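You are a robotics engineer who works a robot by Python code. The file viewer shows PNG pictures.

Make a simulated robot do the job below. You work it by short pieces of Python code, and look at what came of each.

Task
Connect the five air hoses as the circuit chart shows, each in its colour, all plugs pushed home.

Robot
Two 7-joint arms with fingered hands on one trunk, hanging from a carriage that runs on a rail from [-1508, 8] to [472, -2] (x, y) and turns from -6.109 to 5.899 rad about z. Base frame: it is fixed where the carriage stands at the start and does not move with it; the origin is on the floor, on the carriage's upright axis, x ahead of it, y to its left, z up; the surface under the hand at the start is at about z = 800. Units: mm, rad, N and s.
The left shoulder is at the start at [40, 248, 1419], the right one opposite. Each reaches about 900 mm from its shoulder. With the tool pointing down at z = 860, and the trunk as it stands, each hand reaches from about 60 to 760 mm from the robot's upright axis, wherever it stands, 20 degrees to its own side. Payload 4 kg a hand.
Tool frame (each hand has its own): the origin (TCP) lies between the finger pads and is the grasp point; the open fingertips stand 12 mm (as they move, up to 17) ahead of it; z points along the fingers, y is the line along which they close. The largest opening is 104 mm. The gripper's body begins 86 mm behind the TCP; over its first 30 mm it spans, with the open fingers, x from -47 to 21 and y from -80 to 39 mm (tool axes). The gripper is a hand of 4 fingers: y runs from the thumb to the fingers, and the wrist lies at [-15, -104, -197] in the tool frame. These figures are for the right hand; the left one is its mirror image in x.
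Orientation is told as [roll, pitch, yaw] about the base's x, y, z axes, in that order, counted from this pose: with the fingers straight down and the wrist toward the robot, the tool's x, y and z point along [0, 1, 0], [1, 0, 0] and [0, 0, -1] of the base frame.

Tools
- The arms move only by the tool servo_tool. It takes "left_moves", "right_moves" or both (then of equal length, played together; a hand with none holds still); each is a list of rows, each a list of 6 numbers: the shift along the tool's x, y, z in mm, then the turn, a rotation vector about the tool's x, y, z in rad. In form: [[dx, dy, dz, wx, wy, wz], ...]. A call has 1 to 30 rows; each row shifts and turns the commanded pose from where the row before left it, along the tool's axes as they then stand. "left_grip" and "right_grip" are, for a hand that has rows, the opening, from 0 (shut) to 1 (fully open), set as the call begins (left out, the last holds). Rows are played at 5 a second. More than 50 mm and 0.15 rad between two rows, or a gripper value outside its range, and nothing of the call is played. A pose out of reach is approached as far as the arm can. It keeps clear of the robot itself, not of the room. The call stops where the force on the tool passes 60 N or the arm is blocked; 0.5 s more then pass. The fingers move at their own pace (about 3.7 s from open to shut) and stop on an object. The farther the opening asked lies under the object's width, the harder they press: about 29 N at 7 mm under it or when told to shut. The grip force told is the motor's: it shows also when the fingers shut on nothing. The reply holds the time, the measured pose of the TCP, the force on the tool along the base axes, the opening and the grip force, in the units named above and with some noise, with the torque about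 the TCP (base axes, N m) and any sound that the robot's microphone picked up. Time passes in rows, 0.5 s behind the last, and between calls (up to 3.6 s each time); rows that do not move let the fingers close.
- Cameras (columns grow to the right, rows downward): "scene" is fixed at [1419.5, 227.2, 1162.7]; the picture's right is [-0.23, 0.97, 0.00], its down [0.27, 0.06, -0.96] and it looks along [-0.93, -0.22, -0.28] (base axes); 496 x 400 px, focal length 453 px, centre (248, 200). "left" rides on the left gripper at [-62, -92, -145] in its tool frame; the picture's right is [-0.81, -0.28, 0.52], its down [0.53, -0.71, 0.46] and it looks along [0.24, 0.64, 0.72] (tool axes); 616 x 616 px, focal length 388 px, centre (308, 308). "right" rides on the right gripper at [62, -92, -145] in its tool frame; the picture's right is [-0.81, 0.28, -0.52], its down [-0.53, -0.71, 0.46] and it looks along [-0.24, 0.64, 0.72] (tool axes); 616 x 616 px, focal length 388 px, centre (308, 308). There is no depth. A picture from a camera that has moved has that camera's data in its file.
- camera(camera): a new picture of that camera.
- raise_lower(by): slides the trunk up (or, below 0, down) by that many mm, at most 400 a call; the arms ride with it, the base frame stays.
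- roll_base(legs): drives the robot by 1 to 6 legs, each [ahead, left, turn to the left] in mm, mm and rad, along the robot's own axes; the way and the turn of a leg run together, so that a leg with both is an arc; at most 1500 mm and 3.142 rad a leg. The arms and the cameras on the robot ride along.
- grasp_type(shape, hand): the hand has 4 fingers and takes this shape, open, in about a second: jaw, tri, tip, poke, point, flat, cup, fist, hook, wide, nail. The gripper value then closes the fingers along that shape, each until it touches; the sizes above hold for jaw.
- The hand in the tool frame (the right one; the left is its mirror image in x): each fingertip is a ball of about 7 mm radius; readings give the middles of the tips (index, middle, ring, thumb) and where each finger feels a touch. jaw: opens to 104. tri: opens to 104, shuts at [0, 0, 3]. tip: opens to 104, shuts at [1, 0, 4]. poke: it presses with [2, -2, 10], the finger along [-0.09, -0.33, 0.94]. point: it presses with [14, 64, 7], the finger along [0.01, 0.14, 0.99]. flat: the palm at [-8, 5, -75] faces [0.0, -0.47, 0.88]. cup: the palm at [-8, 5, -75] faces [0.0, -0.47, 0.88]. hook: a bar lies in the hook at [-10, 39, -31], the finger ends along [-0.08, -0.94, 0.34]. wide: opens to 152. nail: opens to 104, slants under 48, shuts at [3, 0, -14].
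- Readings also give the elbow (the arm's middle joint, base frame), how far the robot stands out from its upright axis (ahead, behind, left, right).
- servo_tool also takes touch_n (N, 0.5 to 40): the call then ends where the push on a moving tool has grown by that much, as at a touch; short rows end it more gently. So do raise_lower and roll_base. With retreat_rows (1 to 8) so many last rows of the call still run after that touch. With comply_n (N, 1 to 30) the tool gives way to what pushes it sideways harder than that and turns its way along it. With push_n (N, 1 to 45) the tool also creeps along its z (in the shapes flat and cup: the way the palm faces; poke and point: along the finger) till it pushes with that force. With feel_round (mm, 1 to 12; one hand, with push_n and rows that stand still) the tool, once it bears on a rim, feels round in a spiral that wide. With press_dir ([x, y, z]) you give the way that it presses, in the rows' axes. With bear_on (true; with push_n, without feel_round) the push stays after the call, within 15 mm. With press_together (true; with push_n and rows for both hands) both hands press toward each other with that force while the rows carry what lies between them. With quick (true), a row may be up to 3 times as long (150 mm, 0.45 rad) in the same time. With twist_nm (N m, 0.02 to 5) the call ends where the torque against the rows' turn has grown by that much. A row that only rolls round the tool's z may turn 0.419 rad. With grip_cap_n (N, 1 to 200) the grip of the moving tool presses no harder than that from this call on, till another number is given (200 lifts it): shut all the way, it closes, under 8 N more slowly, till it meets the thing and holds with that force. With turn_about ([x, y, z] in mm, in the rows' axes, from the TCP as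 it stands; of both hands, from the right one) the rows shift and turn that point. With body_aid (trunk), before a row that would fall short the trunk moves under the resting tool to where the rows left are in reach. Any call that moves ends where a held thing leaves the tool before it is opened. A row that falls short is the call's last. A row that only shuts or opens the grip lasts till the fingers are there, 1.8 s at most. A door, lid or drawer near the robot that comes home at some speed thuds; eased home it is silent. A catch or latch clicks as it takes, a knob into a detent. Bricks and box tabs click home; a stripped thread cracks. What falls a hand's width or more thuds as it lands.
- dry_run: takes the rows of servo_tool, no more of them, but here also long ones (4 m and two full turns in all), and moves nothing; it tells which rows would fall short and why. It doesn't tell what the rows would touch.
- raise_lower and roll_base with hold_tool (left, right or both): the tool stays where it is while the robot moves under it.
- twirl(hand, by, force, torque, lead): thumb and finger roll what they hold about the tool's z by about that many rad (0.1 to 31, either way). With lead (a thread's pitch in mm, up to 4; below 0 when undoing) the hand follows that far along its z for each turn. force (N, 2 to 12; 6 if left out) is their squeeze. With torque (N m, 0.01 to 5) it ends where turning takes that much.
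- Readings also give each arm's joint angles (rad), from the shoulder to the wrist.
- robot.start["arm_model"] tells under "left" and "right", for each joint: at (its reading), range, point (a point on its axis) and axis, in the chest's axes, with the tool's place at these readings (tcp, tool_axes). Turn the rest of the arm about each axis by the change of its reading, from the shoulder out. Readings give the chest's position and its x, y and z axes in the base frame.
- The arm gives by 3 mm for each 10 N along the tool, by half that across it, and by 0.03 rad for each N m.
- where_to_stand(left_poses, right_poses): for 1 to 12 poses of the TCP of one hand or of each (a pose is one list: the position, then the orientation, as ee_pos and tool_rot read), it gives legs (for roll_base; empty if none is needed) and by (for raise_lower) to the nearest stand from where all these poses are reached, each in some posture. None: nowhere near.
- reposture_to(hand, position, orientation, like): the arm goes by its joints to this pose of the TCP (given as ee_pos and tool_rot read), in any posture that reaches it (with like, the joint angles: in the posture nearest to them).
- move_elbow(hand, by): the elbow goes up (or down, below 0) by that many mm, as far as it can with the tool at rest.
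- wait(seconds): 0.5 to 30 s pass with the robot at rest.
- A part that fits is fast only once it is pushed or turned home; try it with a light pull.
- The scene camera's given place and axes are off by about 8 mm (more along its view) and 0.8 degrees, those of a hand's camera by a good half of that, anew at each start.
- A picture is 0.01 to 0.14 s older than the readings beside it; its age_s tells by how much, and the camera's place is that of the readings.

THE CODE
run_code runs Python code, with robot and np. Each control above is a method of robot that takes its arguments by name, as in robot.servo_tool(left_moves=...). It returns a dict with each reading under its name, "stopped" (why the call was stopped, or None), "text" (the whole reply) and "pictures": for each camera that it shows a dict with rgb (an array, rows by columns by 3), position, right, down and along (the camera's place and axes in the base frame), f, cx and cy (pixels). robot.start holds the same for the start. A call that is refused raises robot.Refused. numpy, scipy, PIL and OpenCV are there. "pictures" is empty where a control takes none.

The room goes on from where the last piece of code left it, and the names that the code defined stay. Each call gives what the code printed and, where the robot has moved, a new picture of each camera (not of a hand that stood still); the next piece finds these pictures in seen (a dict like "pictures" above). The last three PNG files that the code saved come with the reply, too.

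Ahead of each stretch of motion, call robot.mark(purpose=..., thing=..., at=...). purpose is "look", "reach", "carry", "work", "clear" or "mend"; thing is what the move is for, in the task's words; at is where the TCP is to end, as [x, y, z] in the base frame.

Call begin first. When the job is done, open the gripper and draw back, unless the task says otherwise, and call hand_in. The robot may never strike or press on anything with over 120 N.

Request:
begin()

```text
The code runs in /workdir/runs/start0.
t: 0.0
left_ee_pos: [501.9, 195.2, 1164.7]
left_tool_rot: [0.0, -0.001, 0.001]
left_contact_force: [0.1, 0.1, -0.1]
left_wrist_torque: [0.02, -0.03, 0.0]
left_opening: 103.5
left_grasp_force: 0.0
left_shape: jaw
left_fingertips: [[-6.8, 57.4, 2.8], [11.7, 58.8, 3.8], [27.8, 60.5, 0.3], [0.0, -59.0, 1.6]]
left_joint angles: [0.333, 0.393, -0.304, 2.194, 0.264, -1.759, 0.473]
left_elbow: [166.5, 365.0, 1141.4]
right_ee_pos: [396.7, -229.9, 1122.2]
right_tool_rot: [0.0, 0.0, 0.0]
right_contact_force: [0.4, 0.1, -0.2]
right_wrist_torque: [-0.02, 0.01, 0.0]
right_opening: 103.8
right_grasp_force: 0.2
right_shape: jaw
right_fingertips: [[6.6, 57.8, 2.5], [-11.1, 58.9, 4.2], [-27.9, 58.8, -0.2], [-0.3, -58.7, 2.3]]
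right_joint angles: [-0.126, 0.391, -0.108, 2.501, 0.199, -1.67, 0.375]
right_elbow: [31.0, -368.7, 1117.4]
trunk travel left (down, up): [-541.0, 222.0]
robot x, y, heading: [-0.3, 2.9, 0.002]
stands out: [578.0, 94.0, 435.0, 436.0]
chest position: [-0.3, 0.1, 1419.5]
chest axes: [[1.0, 0.0, 0.0], [0.0, 1.0, 0.0], [0.0, 0.0, 1.0]]
at 0 s; pictures: scene, right, left
```

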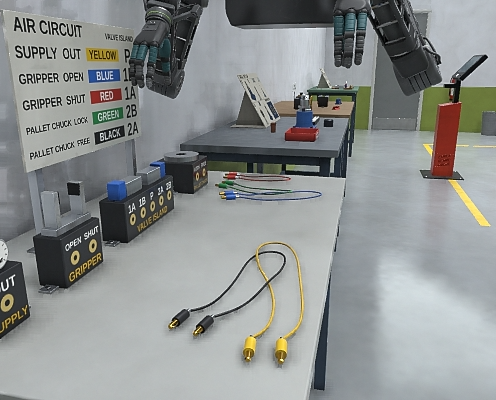

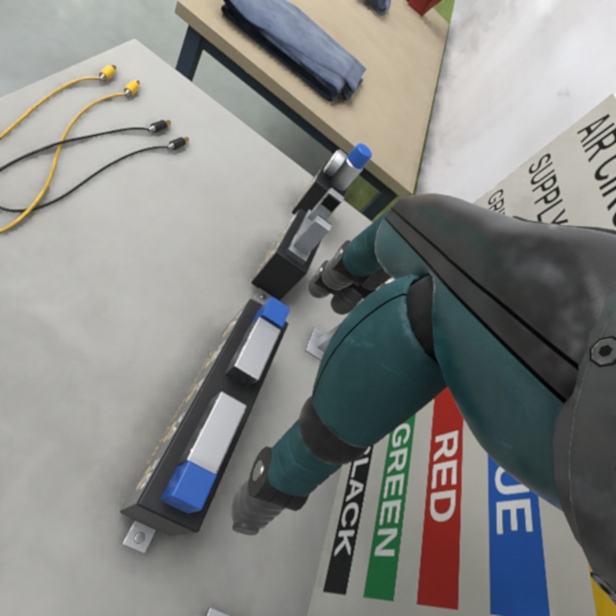

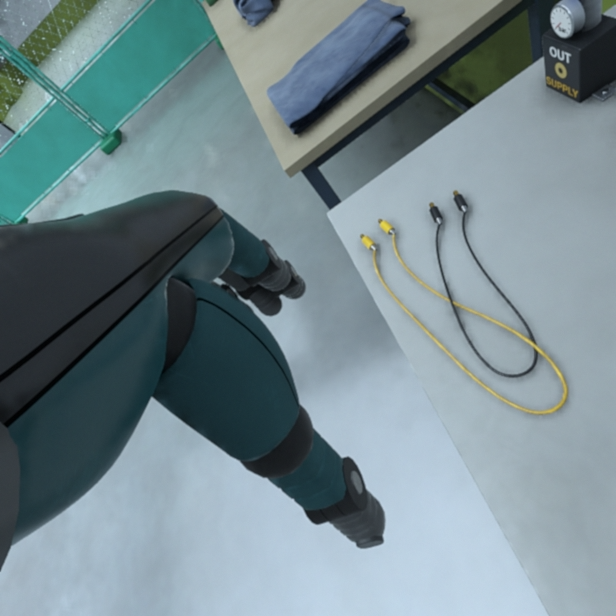

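```python
import numpy as np, json
from PIL import Image
s=robot.start
for k,v in s.items():
    if k not in('pictures','text'): print(k,v)
for n,p in s['pictures'].items():
    print(n,{k:v for k,v in p.items() if k!='rgb'})
im=Image.fromarray(s['pictures']['scene']['rgb'])
im.resize((1488,1200),Image.LANCZOS).save('scene_big.png')
im.crop((0,0,220,200)).resize((1320,1200),Image.LANCZOS).save('c1.png')
im.crop((80,130,340,260)).resize((1560,780),Image.LANCZOS).save('c2.png')
```

```text
stopped None
t 0.0
left_ee_pos [501.9, 195.2, 1164.7]
left_tool_rot [0.0, -0.001, 0.001]
left_contact_force [0.1, 0.1, -0.1]
left_wrist_torque [0.02, -0.03, 0.0]
left_opening 103.5
left_grasp_force 0.0
left_shape jaw
left_fingertips [[-6.8, 57.4, 2.8], [11.7, 58.8, 3.8], [27.8, 60.5, 0.3], [0.0, -59.0, 1.6]]
left_joint angles [0.333, 0.393, -0.304, 2.194, 0.264, -1.759, 0.473]
left_elbow [166.5, 365.0, 1141.4]
right_ee_pos [396.7, -229.9, 1122.2]
right_tool_rot [0.0, 0.0, 0.0]
right_contact_force [0.4, 0.1, -0.2]
right_wrist_torque [-0.02, 0.01, 0.0]
right_opening 103.8
right_grasp_force 0.2
right_shape jaw
right_fingertips [[6.6, 57.8, 2.5], [-11.1, 58.9, 4.2], [-27.9, 58.8, -0.2], [-0.3, -58.7, 2.3]]
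right_joint angles [-0.126, 0.391, -0.108, 2.501, 0.199, -1.67, 0.375]
right_elbow [31.0, -368.7, 1117.4]
trunk travel left (down, up) [-541.0, 222.0]
robot x, y, heading [-0.3, 2.9, 0.002]
stands out [578.0, 94.0, 435.0, 436.0]
chest position [-0.3, 0.1, 1419.5]
chest axes [[1.0, 0.0, 0.0], [0.0, 1.0, 0.0], [0.0, 0.0, 1.0]]
arm_model {'left': {'at': [0.33318, 0.39287, -0.30316, 2.19423, 0.26372, -1.75842, 0.47298], 'range': [[-1.15192, 2.96706], [-0.40143, 2.56563], [-2.56563, 2.56563], [0.03491, 2.51327], [-2.86234, 2.86234], [-2.00713, 2.00713], [-3.00197, 3.00197]], 'point': [[40.0, 176.5, 0.0], [40.0, 248.3, 0.0], [69.4, 285.5, -85.0], [166.9, 364.0, -277.0], [257.3, 318.3, -219.1], [397.4, 211.3, -57.7], [430.5, 211.3, -101.6]], 'axis': [[0.0, -1.0, 0.0], [0.945, 0.0, 0.3271], [-0.3022, -0.3829, 0.873], [-0.1626, -0.8817, -0.443], [-0.5862, 0.4475, -0.6754], [-0.3638, -0.8902, -0.274], [-0.6018, 0.0001, 0.7987]], 'slides': [False, False, False, False, False, False, False], 'tcp': [501.9, 196.3, -254.9], 'tool_axes': [[0.0001, 1.0, -0.0001], [1.0, -0.0001, 0.0], [0.0, -0.0001, -1.0]]}, 'right': {'at': [-0.12566, 0.39026, -0.10786, 2.50141, 0.19862, -1.67098, 0.37507], 'range': [[-1.15192, 2.96706], [-0.40143, 2.56563], [-2.56563, 2.56563], [0.03491, 2.51327], [-2.86234, 2.86234], [-2.00713, 2.00713], [-3.00197, 3.00197]], 'point': [[40.0, -176.5, 0.0], [40.0, -248.3, 0.0], [28.7, -285.3, -89.3], [32.5, -368.7, -302.8], [131.0, -332.2, -252.1], [293.4, -245.0, -99.8], [326.5, -245.0, -143.7]], 'axis': [[0.0, -1.0, 0.0], [-0.9921, 0.0, 0.1254], [-0.116, -0.3805, -0.9175], [0.1542, -0.9194, 0.3618], [0.6792, 0.3646, 0.637], [0.2927, -0.9305, 0.2204], [0.6018, 0.0002, -0.7986]], 'slides': [False, False, False, False, False, False, False], 'tcp': [397.8, -230.0, -297.0],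 'tool_axes': [[-0.0002, 1.0, 0.0001], [1.0, 0.0002, 0.0], [0.0, 0.0001, -1.0]]}}
scene {'position': array([1419.5,  227.2, 1162.7]), 'right': array([-0.2312,  0.9729,  0.    ]), 'down': array([ 0.2722,  0.0647, -0.9601]), 'along': array([-0.934 , -0.2219, -0.2798]), 'f': 453.2, 'cx': 248.0, 'cy': 200.0, 'age_s': 0.061}
right {'position': array([ 306.6, -168.7, 1267.8]), 'right': array([ 0.2752, -0.8098,  0.5182]), 'down': array([-0.7129, -0.5335, -0.4552]), 'along': array([ 0.6451, -0.244 , -0.7241]), 'f': 387.9, 'cx': 308.0, 'cy': 308.0, 'age_s': 0.045}
left {'position': array([ 410.3,  133.6, 1309.5]), 'right': array([-0.2758, -0.8102, -0.5172]), 'down': array([-0.7129,  0.5334, -0.4553]), 'along': array([ 0.6447,  0.2431, -0.7247]), 'f': 387.9, 'cx': 308.0, 'cy': 308.0, 'age_s': 0.029}
at 0 s; pictures: scene_big.png, c1.png, c2.png
```

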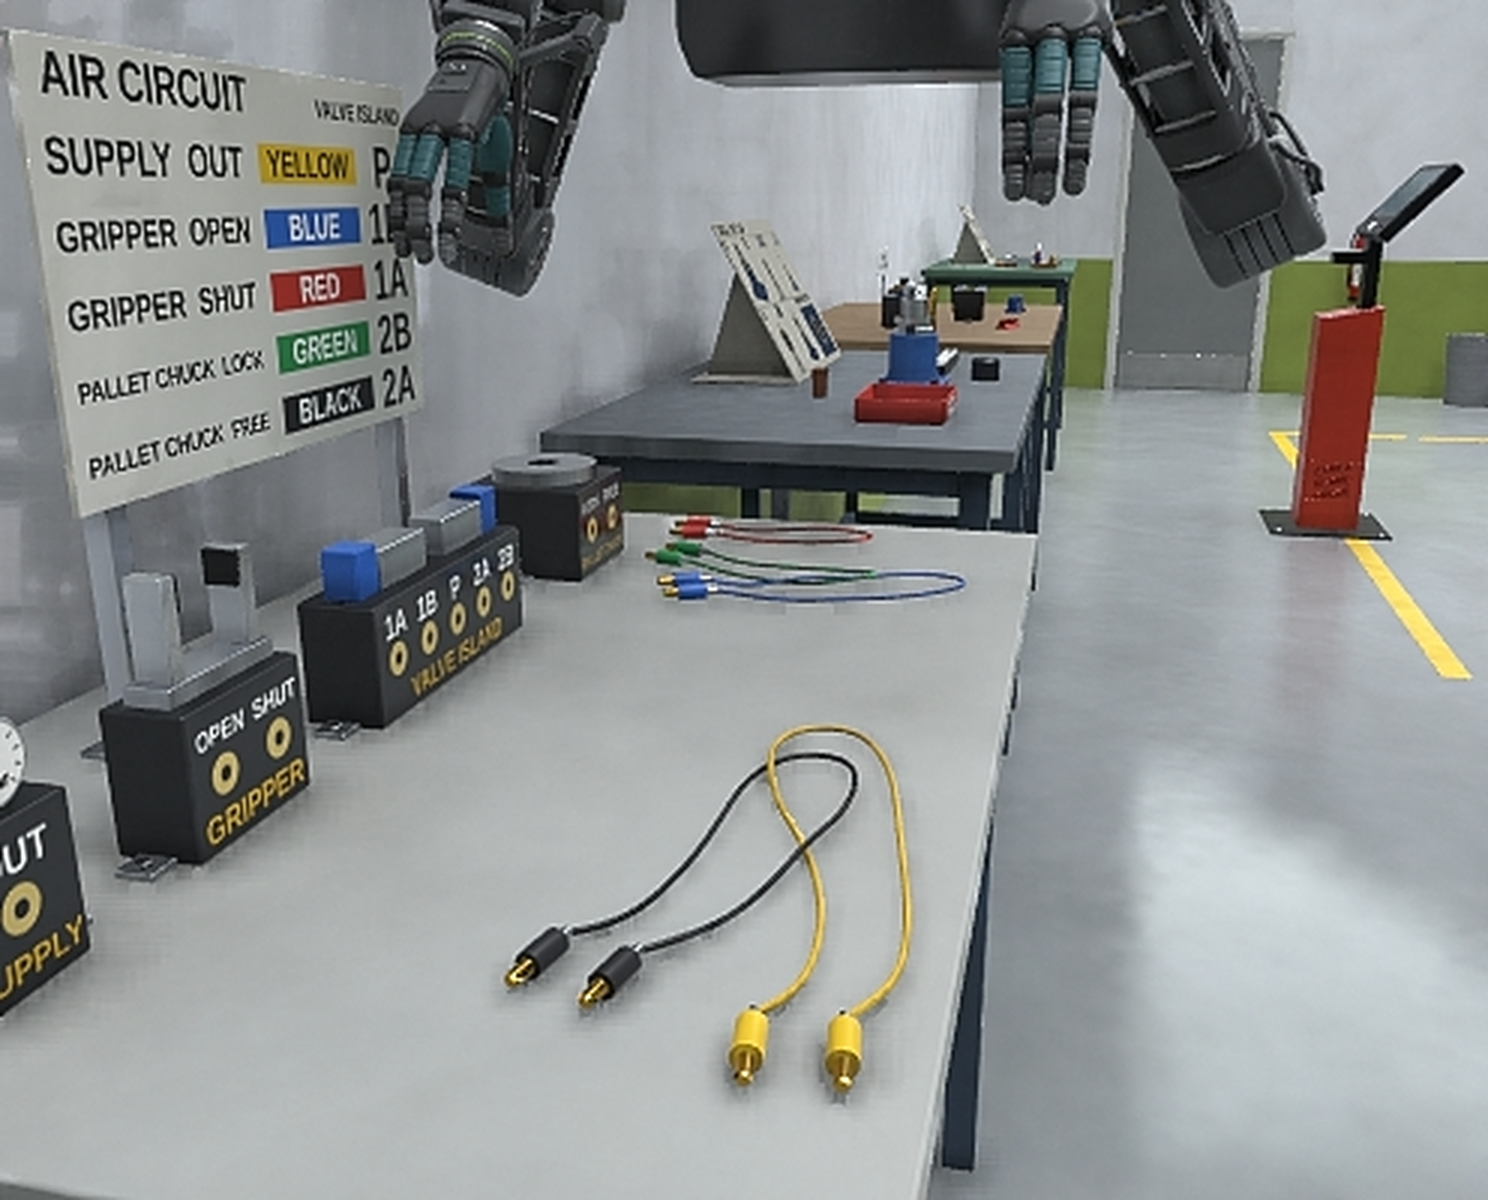

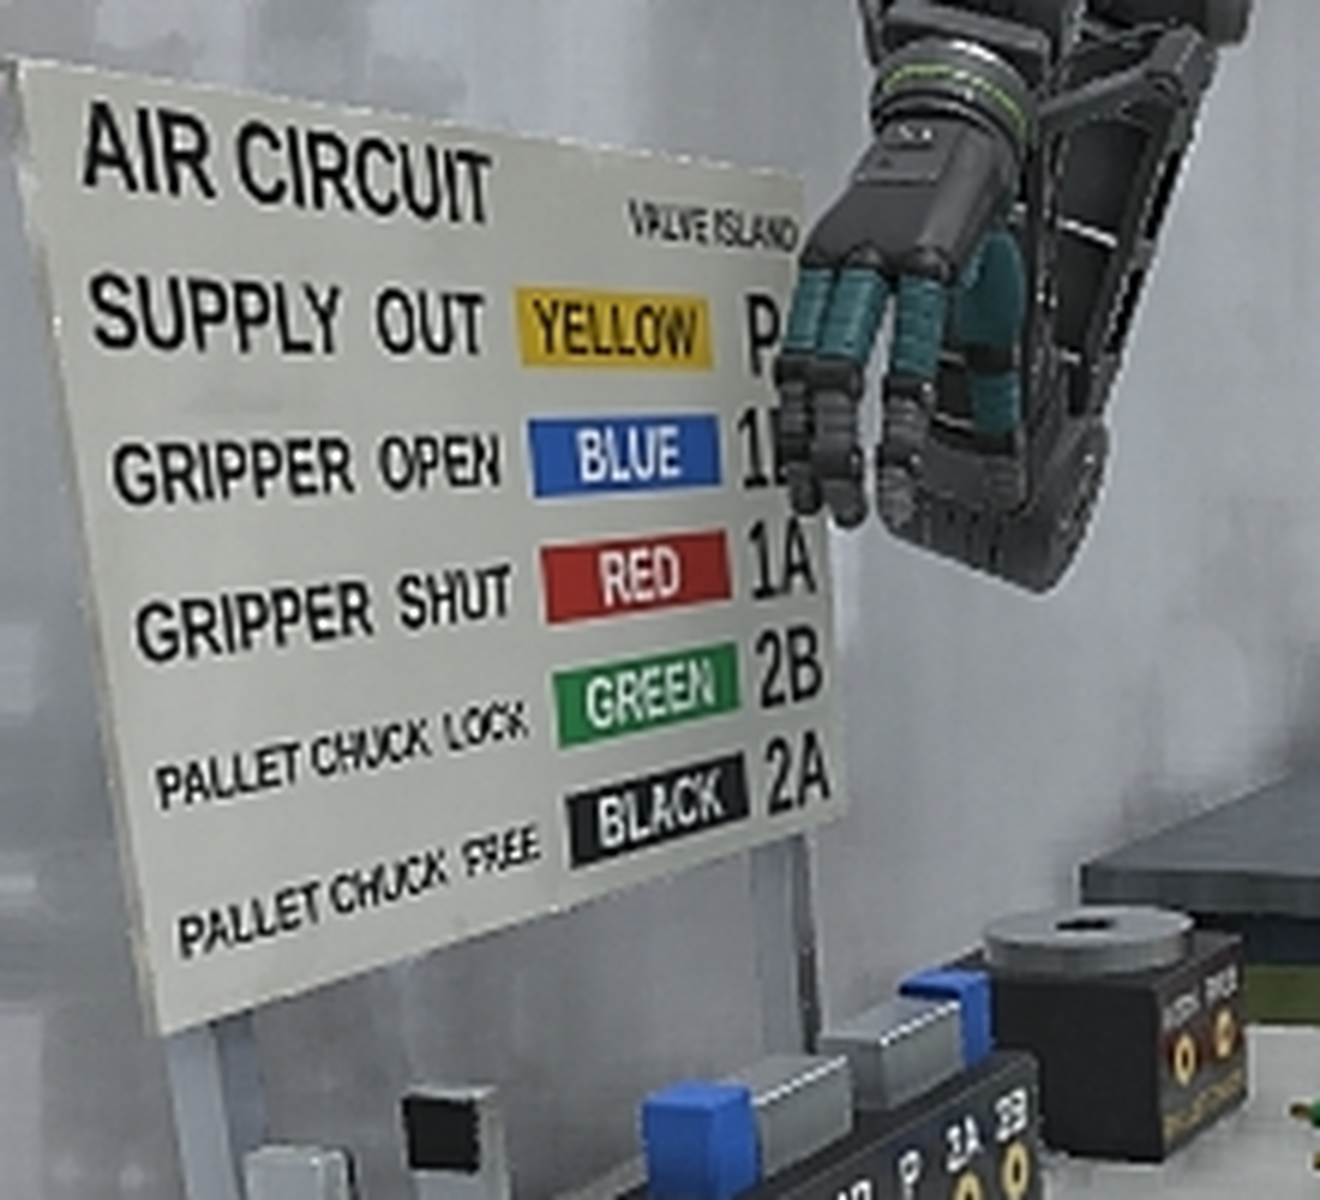

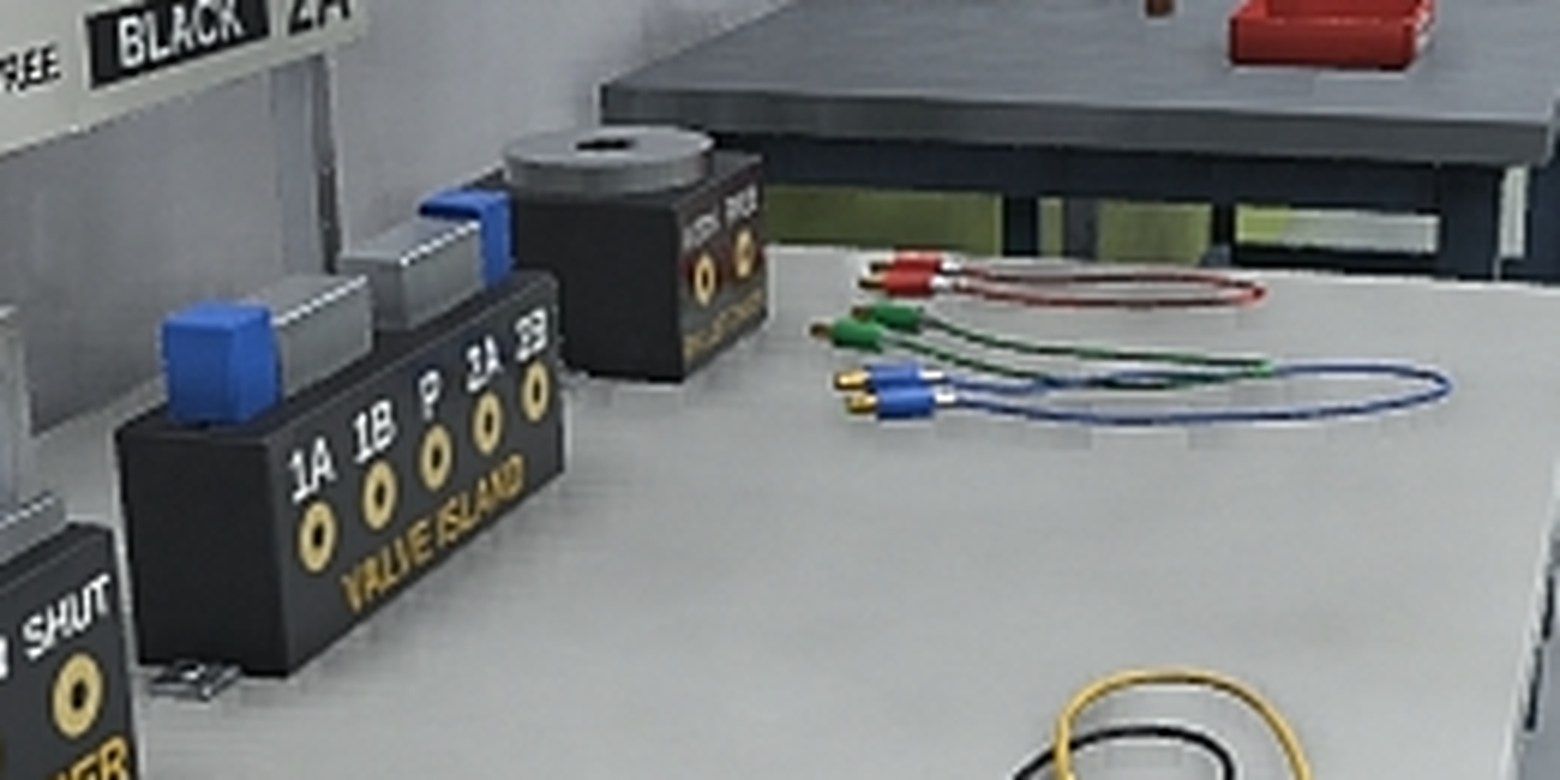

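```python
import cv2
from scipy.spatial.transform import Rotation as Rot
P0=s['pictures']
def ray(p,u,v):
    d=np.array(p['along'])+np.array(p['right'])*(u-p['cx'])/p['f']+np.array(p['down'])*(v-p['cy'])/p['f']
    return np.array(p['position'],float),d/np.linalg.norm(d)
def onz(p,u,v,z=800):
    o,d=ray(p,u,v); return o+d*(z-o[2])/d[2]
def proj(p,X):
    d=np.array(X,float)-p['position']; z=d@p['along']
    return np.array([p['cx']+p['f']*(d@p['right'])/z,p['cy']+p['f']*(d@p['down'])/z]).T
def tri(*obs):
    A=np.zeros((3,3));b=np.zeros(3)
    for p,u,v in obs:
        o,d=ray(p,u,v);M=np.eye(3)-np.outer(d,d);A+=M;b+=M@o
    X=np.linalg.solve(A,b)
    return X,[np.round(proj(p,X)-[u,v],1) for p,u,v in obs]
def crop(p,box,scale,name,grid=10):
    from PIL import ImageDraw
    rgb=p['rgb'] if isinstance(p,dict) else p
    im=Image.fromarray(np.asarray(rgb).astype(np.uint8)).crop(box)
    im=im.resize((im.width*scale,im.height*scale),Image.BICUBIC)
    d=ImageDraw.Draw(im)
    if grid:
        for u in range((box[0]//grid+1)*grid,box[2],grid):
            x=(u-box[0]+0.5)*scale; d.line([(x,0),(x,8)],fill=(255,0,255)); d.text((x-8,10),str(u),fill=(255,0,255))
            for v in range((box[1]//grid+1)*grid,box[3],grid):
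                y=(v-box[1]+0.5)*scale; d.ellipse([x-1,y-1,x+1,y+1],fill=(255,0,255))
        for v in range((box[1]//grid+1)*grid,box[3],grid):
            y=(v-box[1]+0.5)*scale; d.line([(0,y),(8,y)],fill=(255,0,255)); d.text((10,y-5),str(v),fill=(255,0,255))
    im.save(name)
def avgpic(cam,n=6):
    ps=[robot.camera(camera=cam)['pictures'][cam] for i in range(n)]
    p=dict(ps[-1]); p['rgb']=np.mean([q['rgb'].astype(float) for q in ps],0).round().astype(np.uint8)
    for k in('position','right','down','along'): p[k]=np.mean([np.array(q[k],float) for q in ps],0)
    return p
np.set_printoptions(precision=3,suppress=True,linewidth=160)
S0=avgpic('scene');L0=avgpic('left');R0=avgpic('right')
print(robot.camera(camera='scene')['text'])
crop(S0,(150,230,320,380),8,'a.png')
crop(L0,(340,170,500,290),8,'b.png')
crop(R0,(80,40,220,170),8,'c.png')
```

```text
taken
at 0 s; pictures: a.png, b.png, c.png
```

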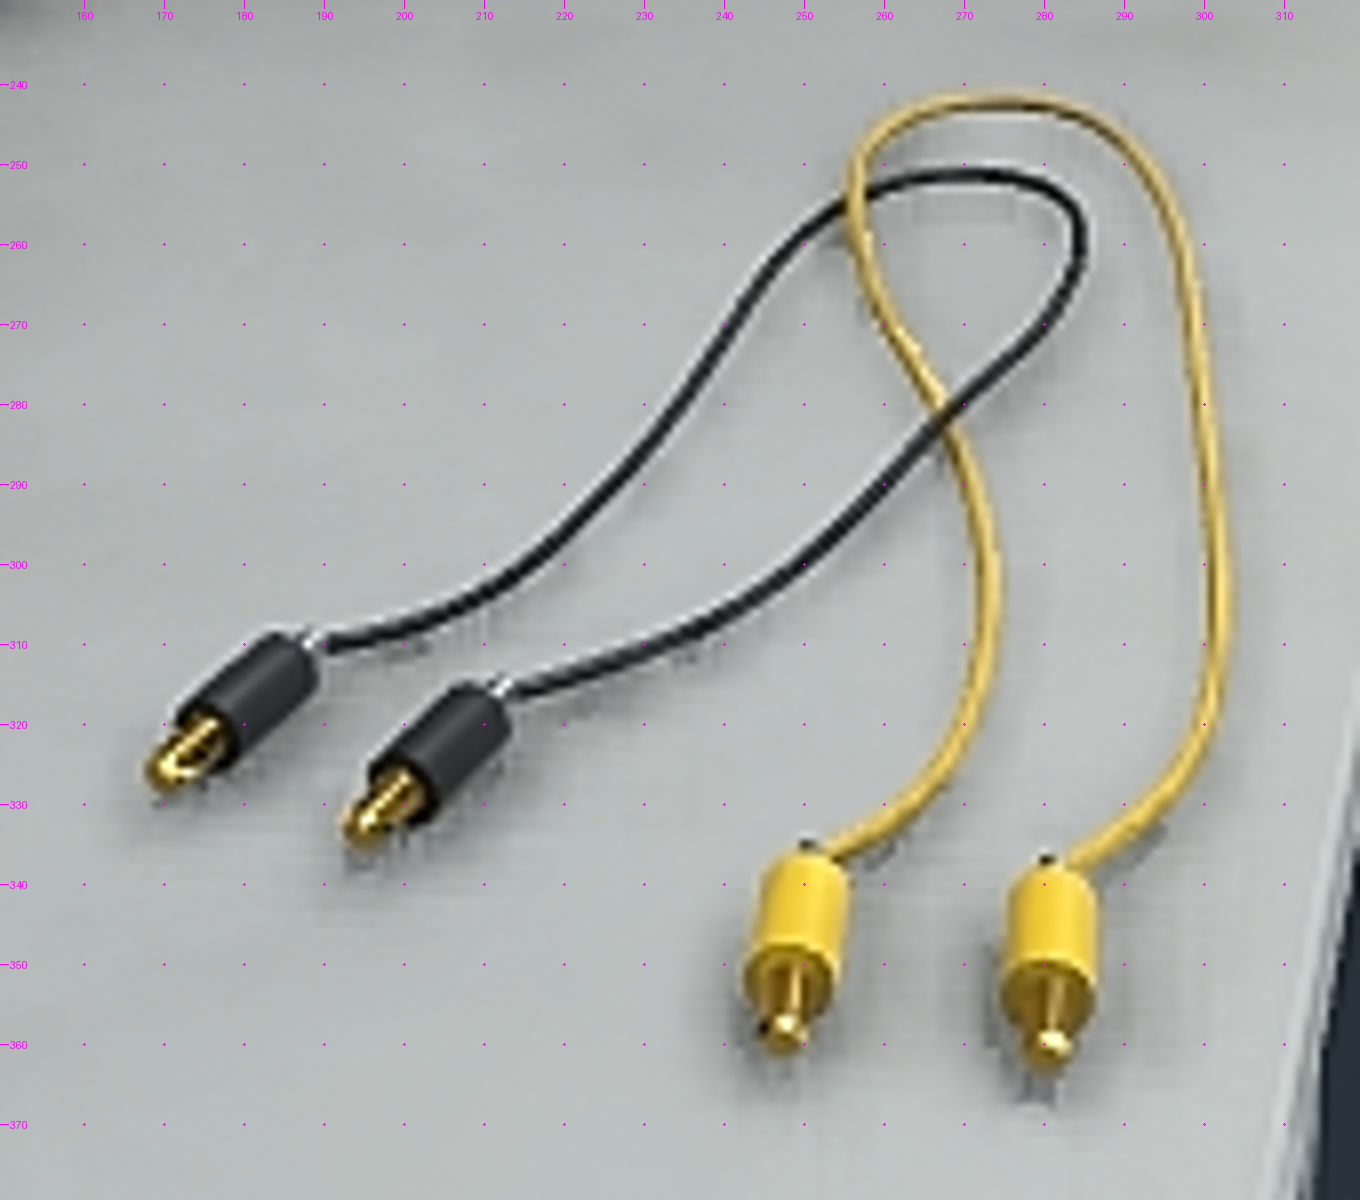

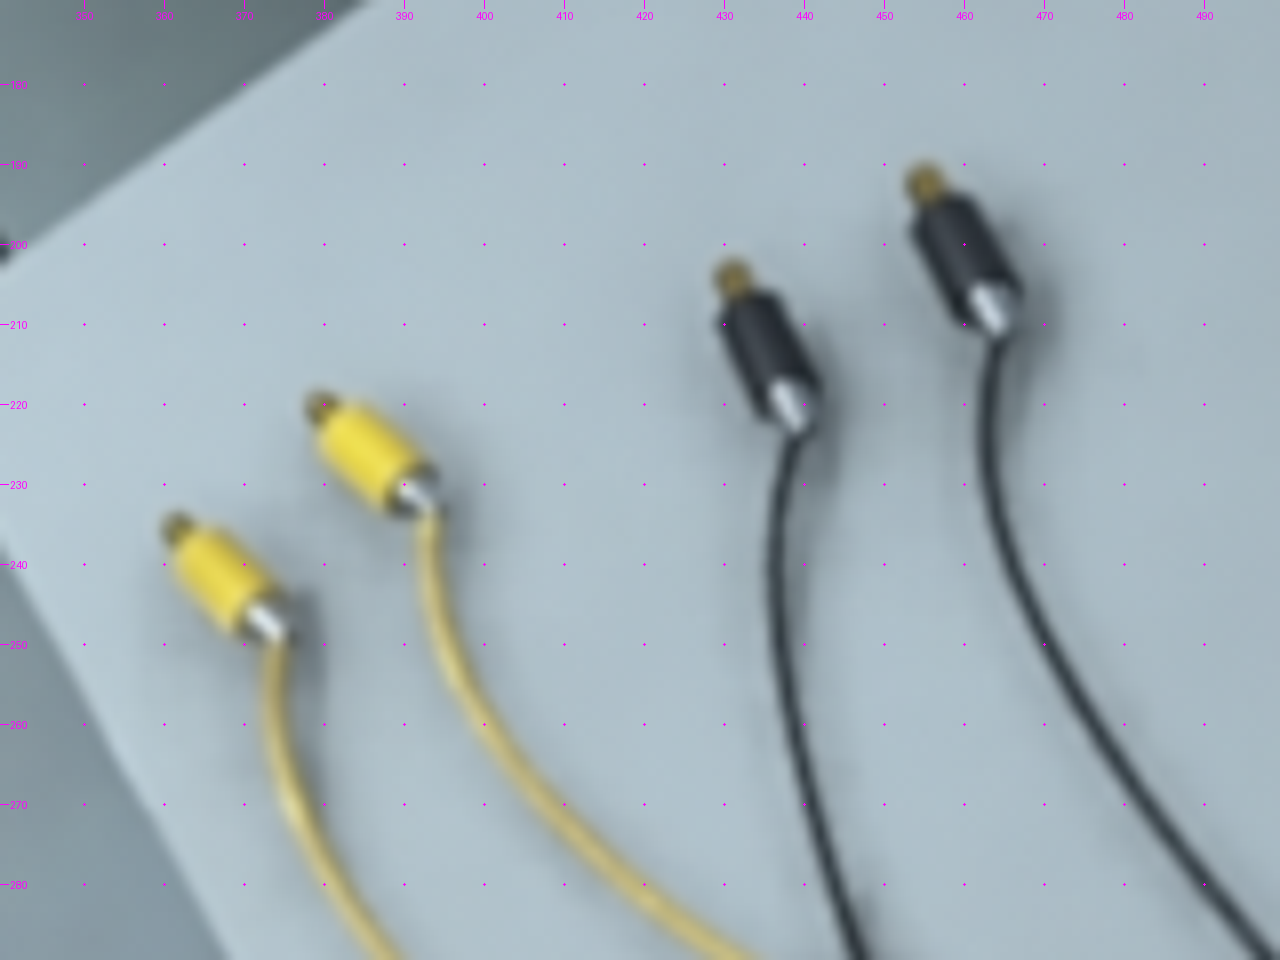

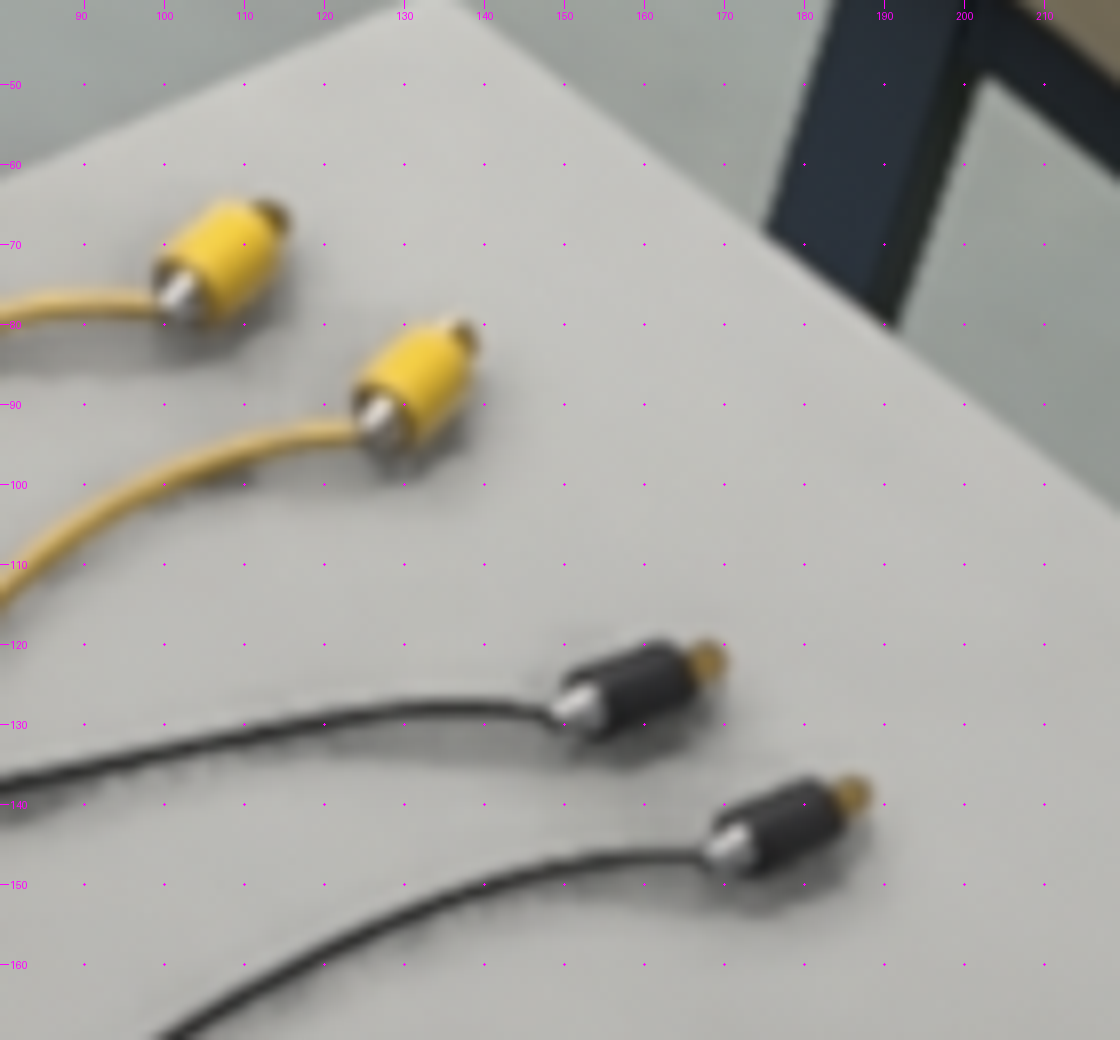

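```python
pts={'Y1tip':((280.5,360.5),(361.8,235.8),(113.3,66.8)),
'Y2tip':((247.3,358.5),(379.8,220.5),(136.8,82)),
'K1tip':((195,332.7),(431.2,204.2),(167.8,122.2)),
'K2tip':((170.3,325.7),(455.2,192.2),(186,138.8)),
'Y1c':((280.7,348),(367.5,241.7),(107,72)),
'Y2c':((249,346),(386,226.3),(131,87.5)),
'K1c':((204.5,323.5),(435.5,214),(158.5,125.3)),
'K2c':((180.3,317.3),(460.3,201.8),(177,142.7)),
'K1b':((213,316),(439.3,222.7),(150,128.5)),
'K2b':((189,310),(464.3,210.5),(169,146.5)),
}
for k,(a,b,c) in pts.items():
    print(k,*tri((S0,*a),(L0,*b),(R0,*c)),tri((L0,*b),(R0,*c))[0], onz(S0,*a,808))
crop(S0,(0,140,220,345),6,'a.png')
crop(L0,(516,0,616,120),8,'b.png')
crop(R0,(100,130,400,570),3,'c.png',20)
```

```text
Y1tip [930.477 154.831 808.102] [array([1.3, 0.1]), array([ 0.6, -0.1]), array([0.6, 0. ])] [931.266 155.904 807.354] [930.682 153.253 808.   ]
Y2tip [936.144 113.817 808.172] [array([1.8, 0.1]), array([0.7, 0.1]), array([1.2, 0. ])] [935.802 114.956 808.245] [936.385 111.513 808.   ]
K1tip [897.098  30.675 808.687] [array([2.4, 0.2]), array([0.7, 0.3]), array([2., 0.])] [894.981  32.171 809.994] [896.382  26.914 808.   ]
K2tip [889.076  -9.125 809.075] [array([2.5, 0.3]), array([0.5, 0.3]), array([2.2, 0.1])] [885.793  -7.414 811.281] [887.63  -13.614 808.   ]
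Y1c [907.191 151.321 810.027] [array([1.3, 0.2]), array([ 0.9, -0. ]), array([ 0.6, -0.4])] [909.611 152.937 807.776] [904.317 149.143 808.   ]
Y2c [912.463 110.508 810.062] [array([1.8, 0.2]), array([1. , 0.2]), array([ 1.1, -0.4])] [913.987 112.077 808.475] [909.625 107.435 808.   ]
K1c [873.03   35.823 809.682] [array([1.9, 0.2]), array([ 0.5, -0.1]), array([1.4, 0.3])] [871.343  37.027 810.811] [870.757  32.205 808.   ]
K2c [865.014  -4.097 809.567] [array([2. , 0.2]), array([0.3, 0.2]), array([1.8, 0.3])] [861.961  -2.719 811.877] [862.902  -8.118 808.   ]
K1b [852.019  40.556 810.449] [array([0.9, 0.1]), array([ 0.3, -0.1]), array([0.6, 0.1])] [851.484  41.183 810.751] [848.2    37.902 808.   ]
K2b [844.026   0.619 810.379] [array([1.3, 0.2]), array([0.6, 0.1]), array([ 1.1, -0.1])] [843.466   1.572 810.516] [840.015  -3.017 808.   ]
at 0 s; pictures: a.png, b.png, c.png
```

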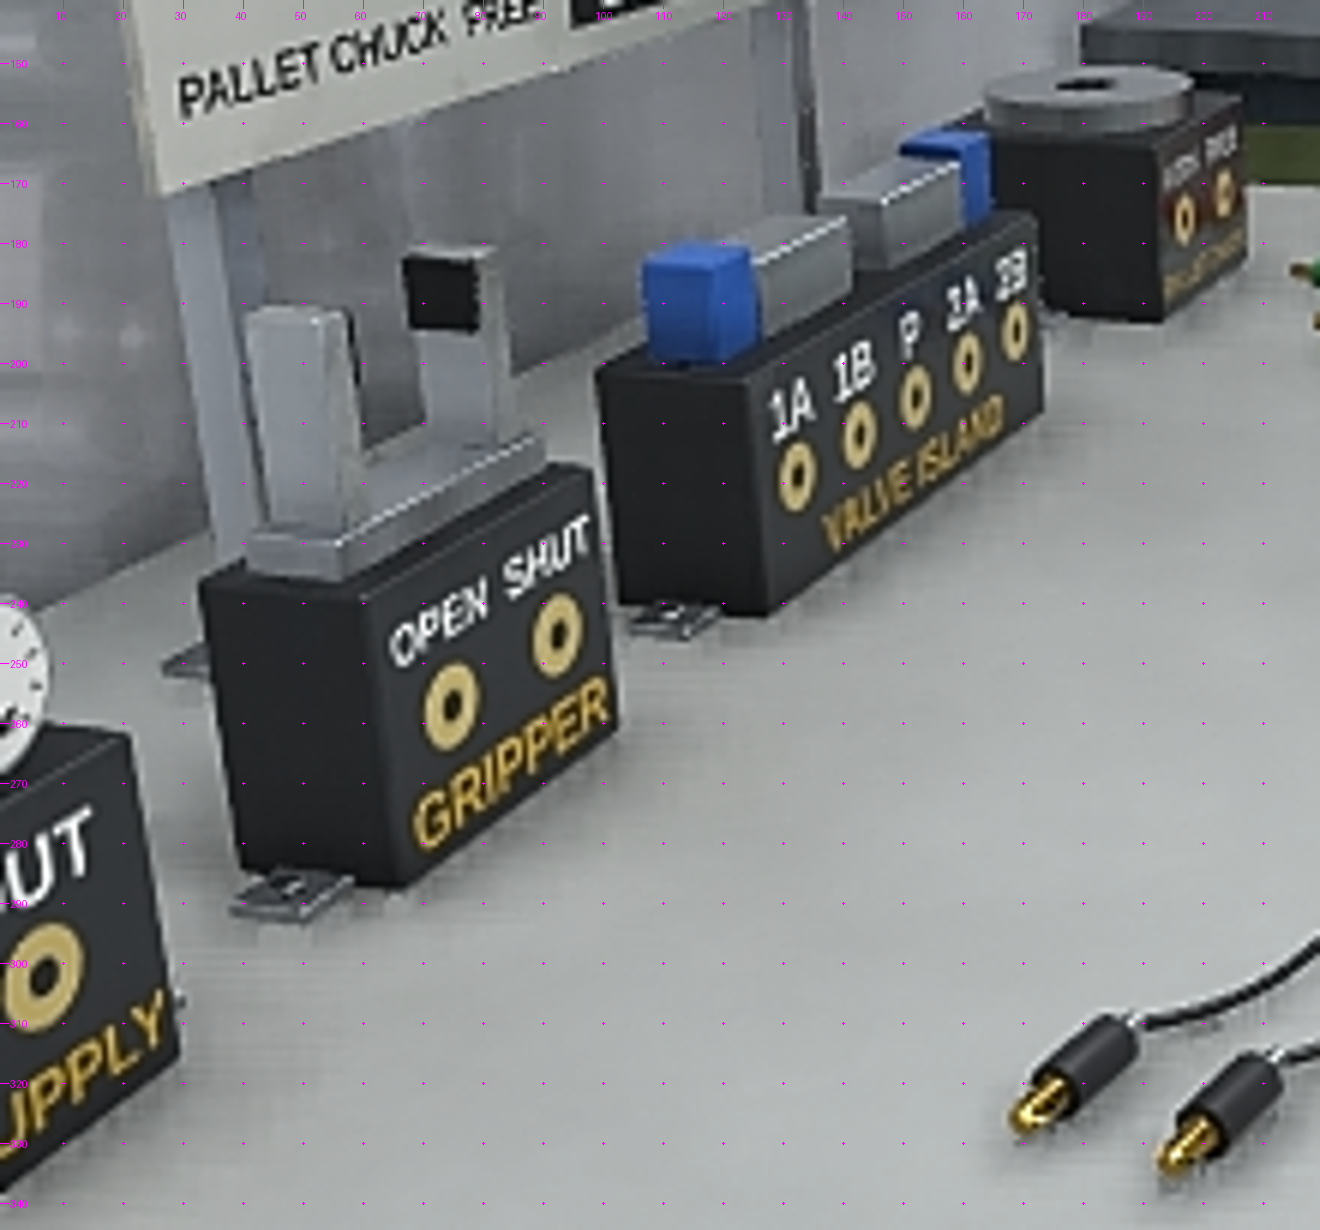

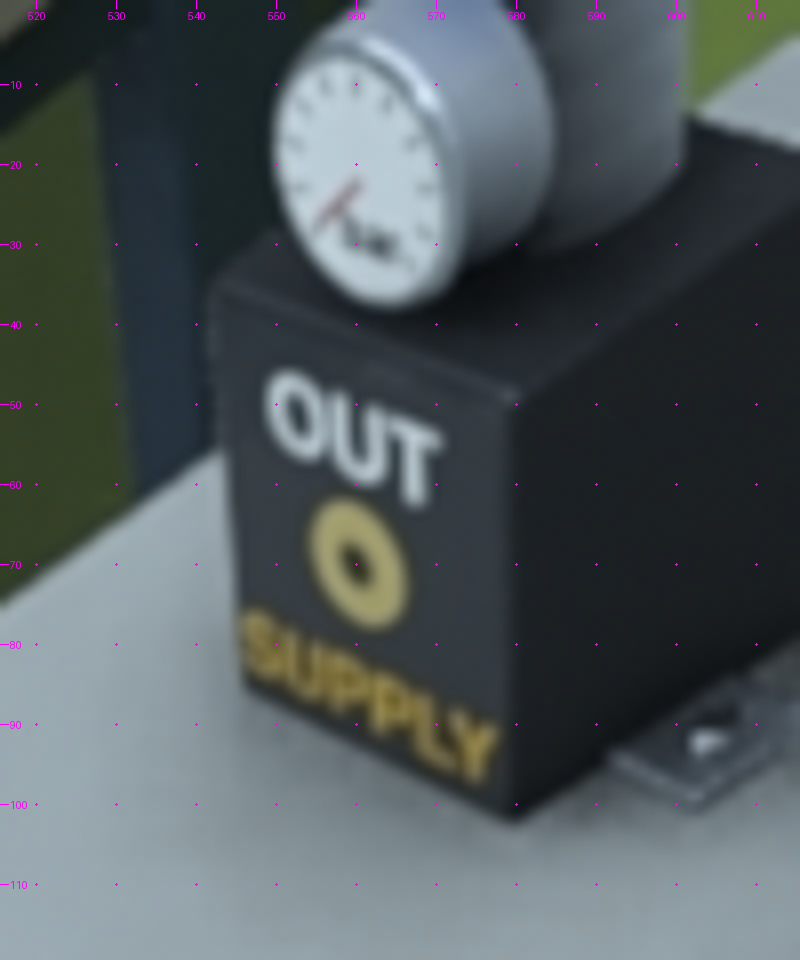

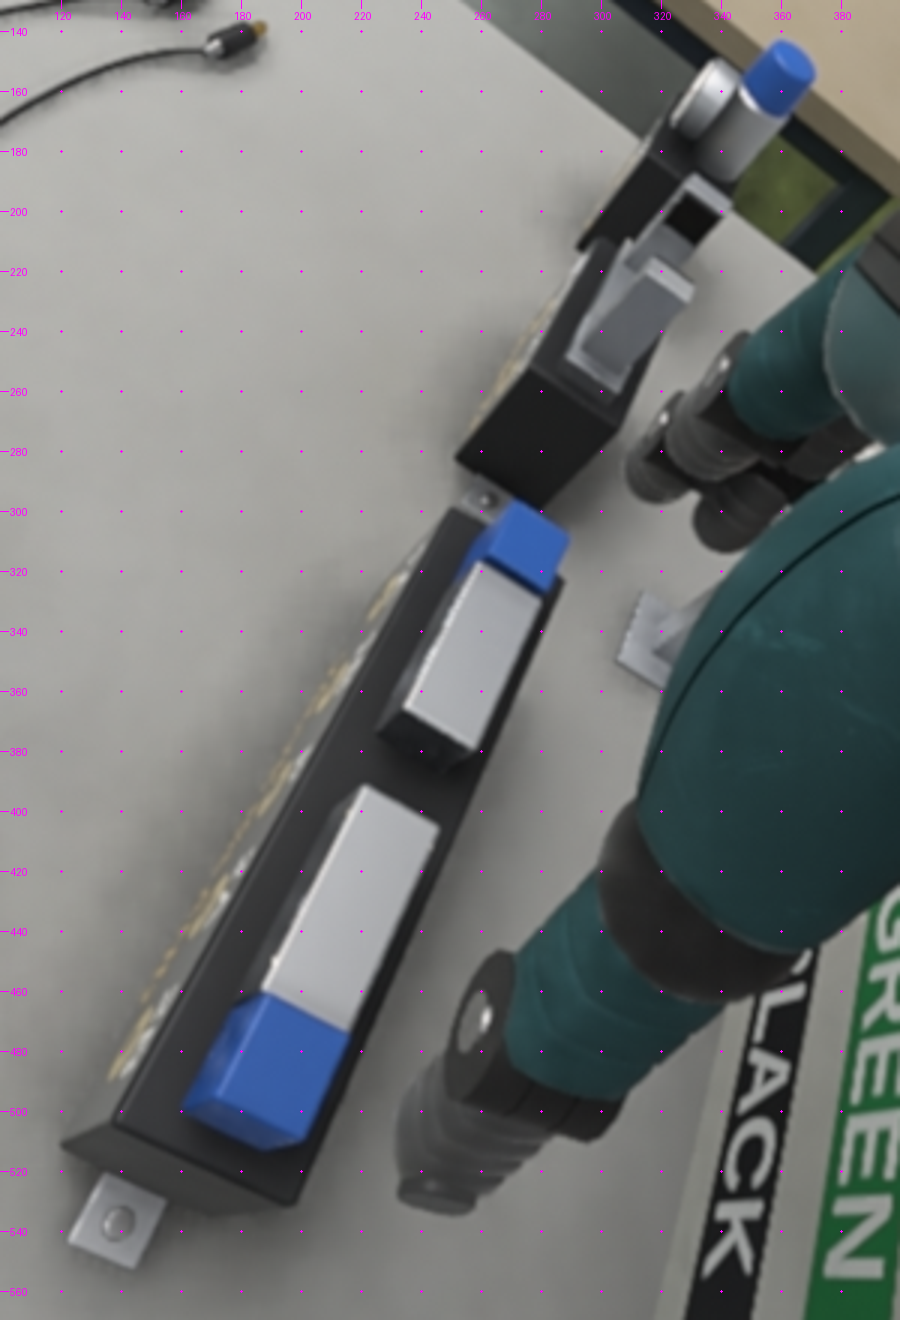

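```python
print('OUT',tri((S0,6.8,302.3),(L0,560.2,69.8)))
print('sup top near',tri((S0,21,262),(L0,579.7,49),(R0,316,178)))
print('sup bot near',tri((S0,29.3,315),(L0,579.5,102),(R0,291.5,211.5)))
print('sup bot far',onz(L0,546,85.3,801))
print('grip top -x',tri((S0,98,217.5),(R0,277,252)))
print('grip bot -x',tri((S0,102.7,260.5),(R0,251,282)))
print('grip top +x',tri((S0,60,238.5),(R0,298.5,209)))
print('grip bot +x',onz(S0,66,287.3,801))
print('VI top +x',tri((S0,124,202),(R0,250.5,298.5)))
print('VI bot +x',onz(S0,127,242,801))
print('VI top -x',tri((S0,171.5,175),(R0,137.5,503.5)))
print('VI bot -x',tri((S0,173.3,207.5),(R0,120,511)))
print('chuck bot',onz(S0,193.3,193,801),onz(S0,207.3,182,801))
for n,uv in dict(red1=(233,173.5),red2=(232,177),g1=(229,183),g2=(223,185.5),b1=(229,193),b2=(231,197),bloop=(321,194),rloop=(291,178),gloop=(291,191)).items(): print(n,onz(S0,*uv,809))
print('table',onz(S0,345,178,801),onz(S0,306,398,801),onz(L0,329,211,801),onz(S0,0,243,801))
print('chart',tri((S0,26,172),(R0,330,400))[0], onz(S0,36,250,801))
crop(S0,(200,160,330,215),11,'a.png')
crop(S0,(180,150,215,200),24,'b.png',0)
```

```text
OUT (array([ 945.715, -229.703,  847.783]), [array([1. , 0.8]), array([ 0.6, -1.3])])
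sup top near (array([ 906.471, -228.265,  891.732]), [array([2.8, 0.9]), array([-1.5,  0.3]), array([2.6, 0.7])])
sup bot near (array([ 905.583, -228.754,  804.424]), [array([2.7, 1.1]), array([0.1, 0.5]), array([ 2.5, -0.4])])
sup bot far [ 986.629 -231.335  801.   ]
grip top -x (array([ 700.334, -227.717,  892.031]), [array([2.4, 1. ]), array([ 3.3, -0.1])])
grip bot -x (array([ 701.14 , -226.197,  805.863]), [array([2.3, 0.7]), array([2.8, 0.1])])
grip top +x (array([ 812.243, -227.873,  890.708]), [array([3.9, 1.9]), array([ 4.2, -0.4])])
grip bot +x [ 805.658 -239.877  801.   ]
VI top +x (array([ 603.478, -225.49 ,  894.781]), [array([2.3, 0.8]), array([4. , 0.1])])
VI bot +x [ 588.708 -239.331  801.   ]
VI top -x (array([ 359.816, -221.923,  898.181]), [array([1.7, 0.2]), array([ 5.7, -0. ])])
VI bot -x (array([ 360.199, -221.577,  811.218]), [array([1.5, 0.2]), array([ 4.3, -0. ])])
chuck bot [ 176.89  -237.364  801.   ] [  36.49  -239.529  801.   ]
red1 [ -70.614 -180.623  809.   ]
red2 [ -18.8   -170.058  809.   ]
g1 [  63.641 -157.446  809.   ]
g2 [  98.95  -167.051  809.   ]
b1 [ 180.062 -124.787  809.   ]
b2 [ 220.26  -107.587  809.   ]
bloop [128.535 139.738 809.   ]
rloop [-50.476  25.878 809.   ]
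gloop [115.385  49.66  809.   ]
table [-126.453  201.13   801.   ] [982.588 191.446 801.   ] [1053.473  186.017  801.   ] [ 657.222 -502.403  801.   ]
chart [ 575.069 -416.885  909.339] [ 673.25  -400.947  801.   ]
at 0 s; pictures: a.png, b.png
```

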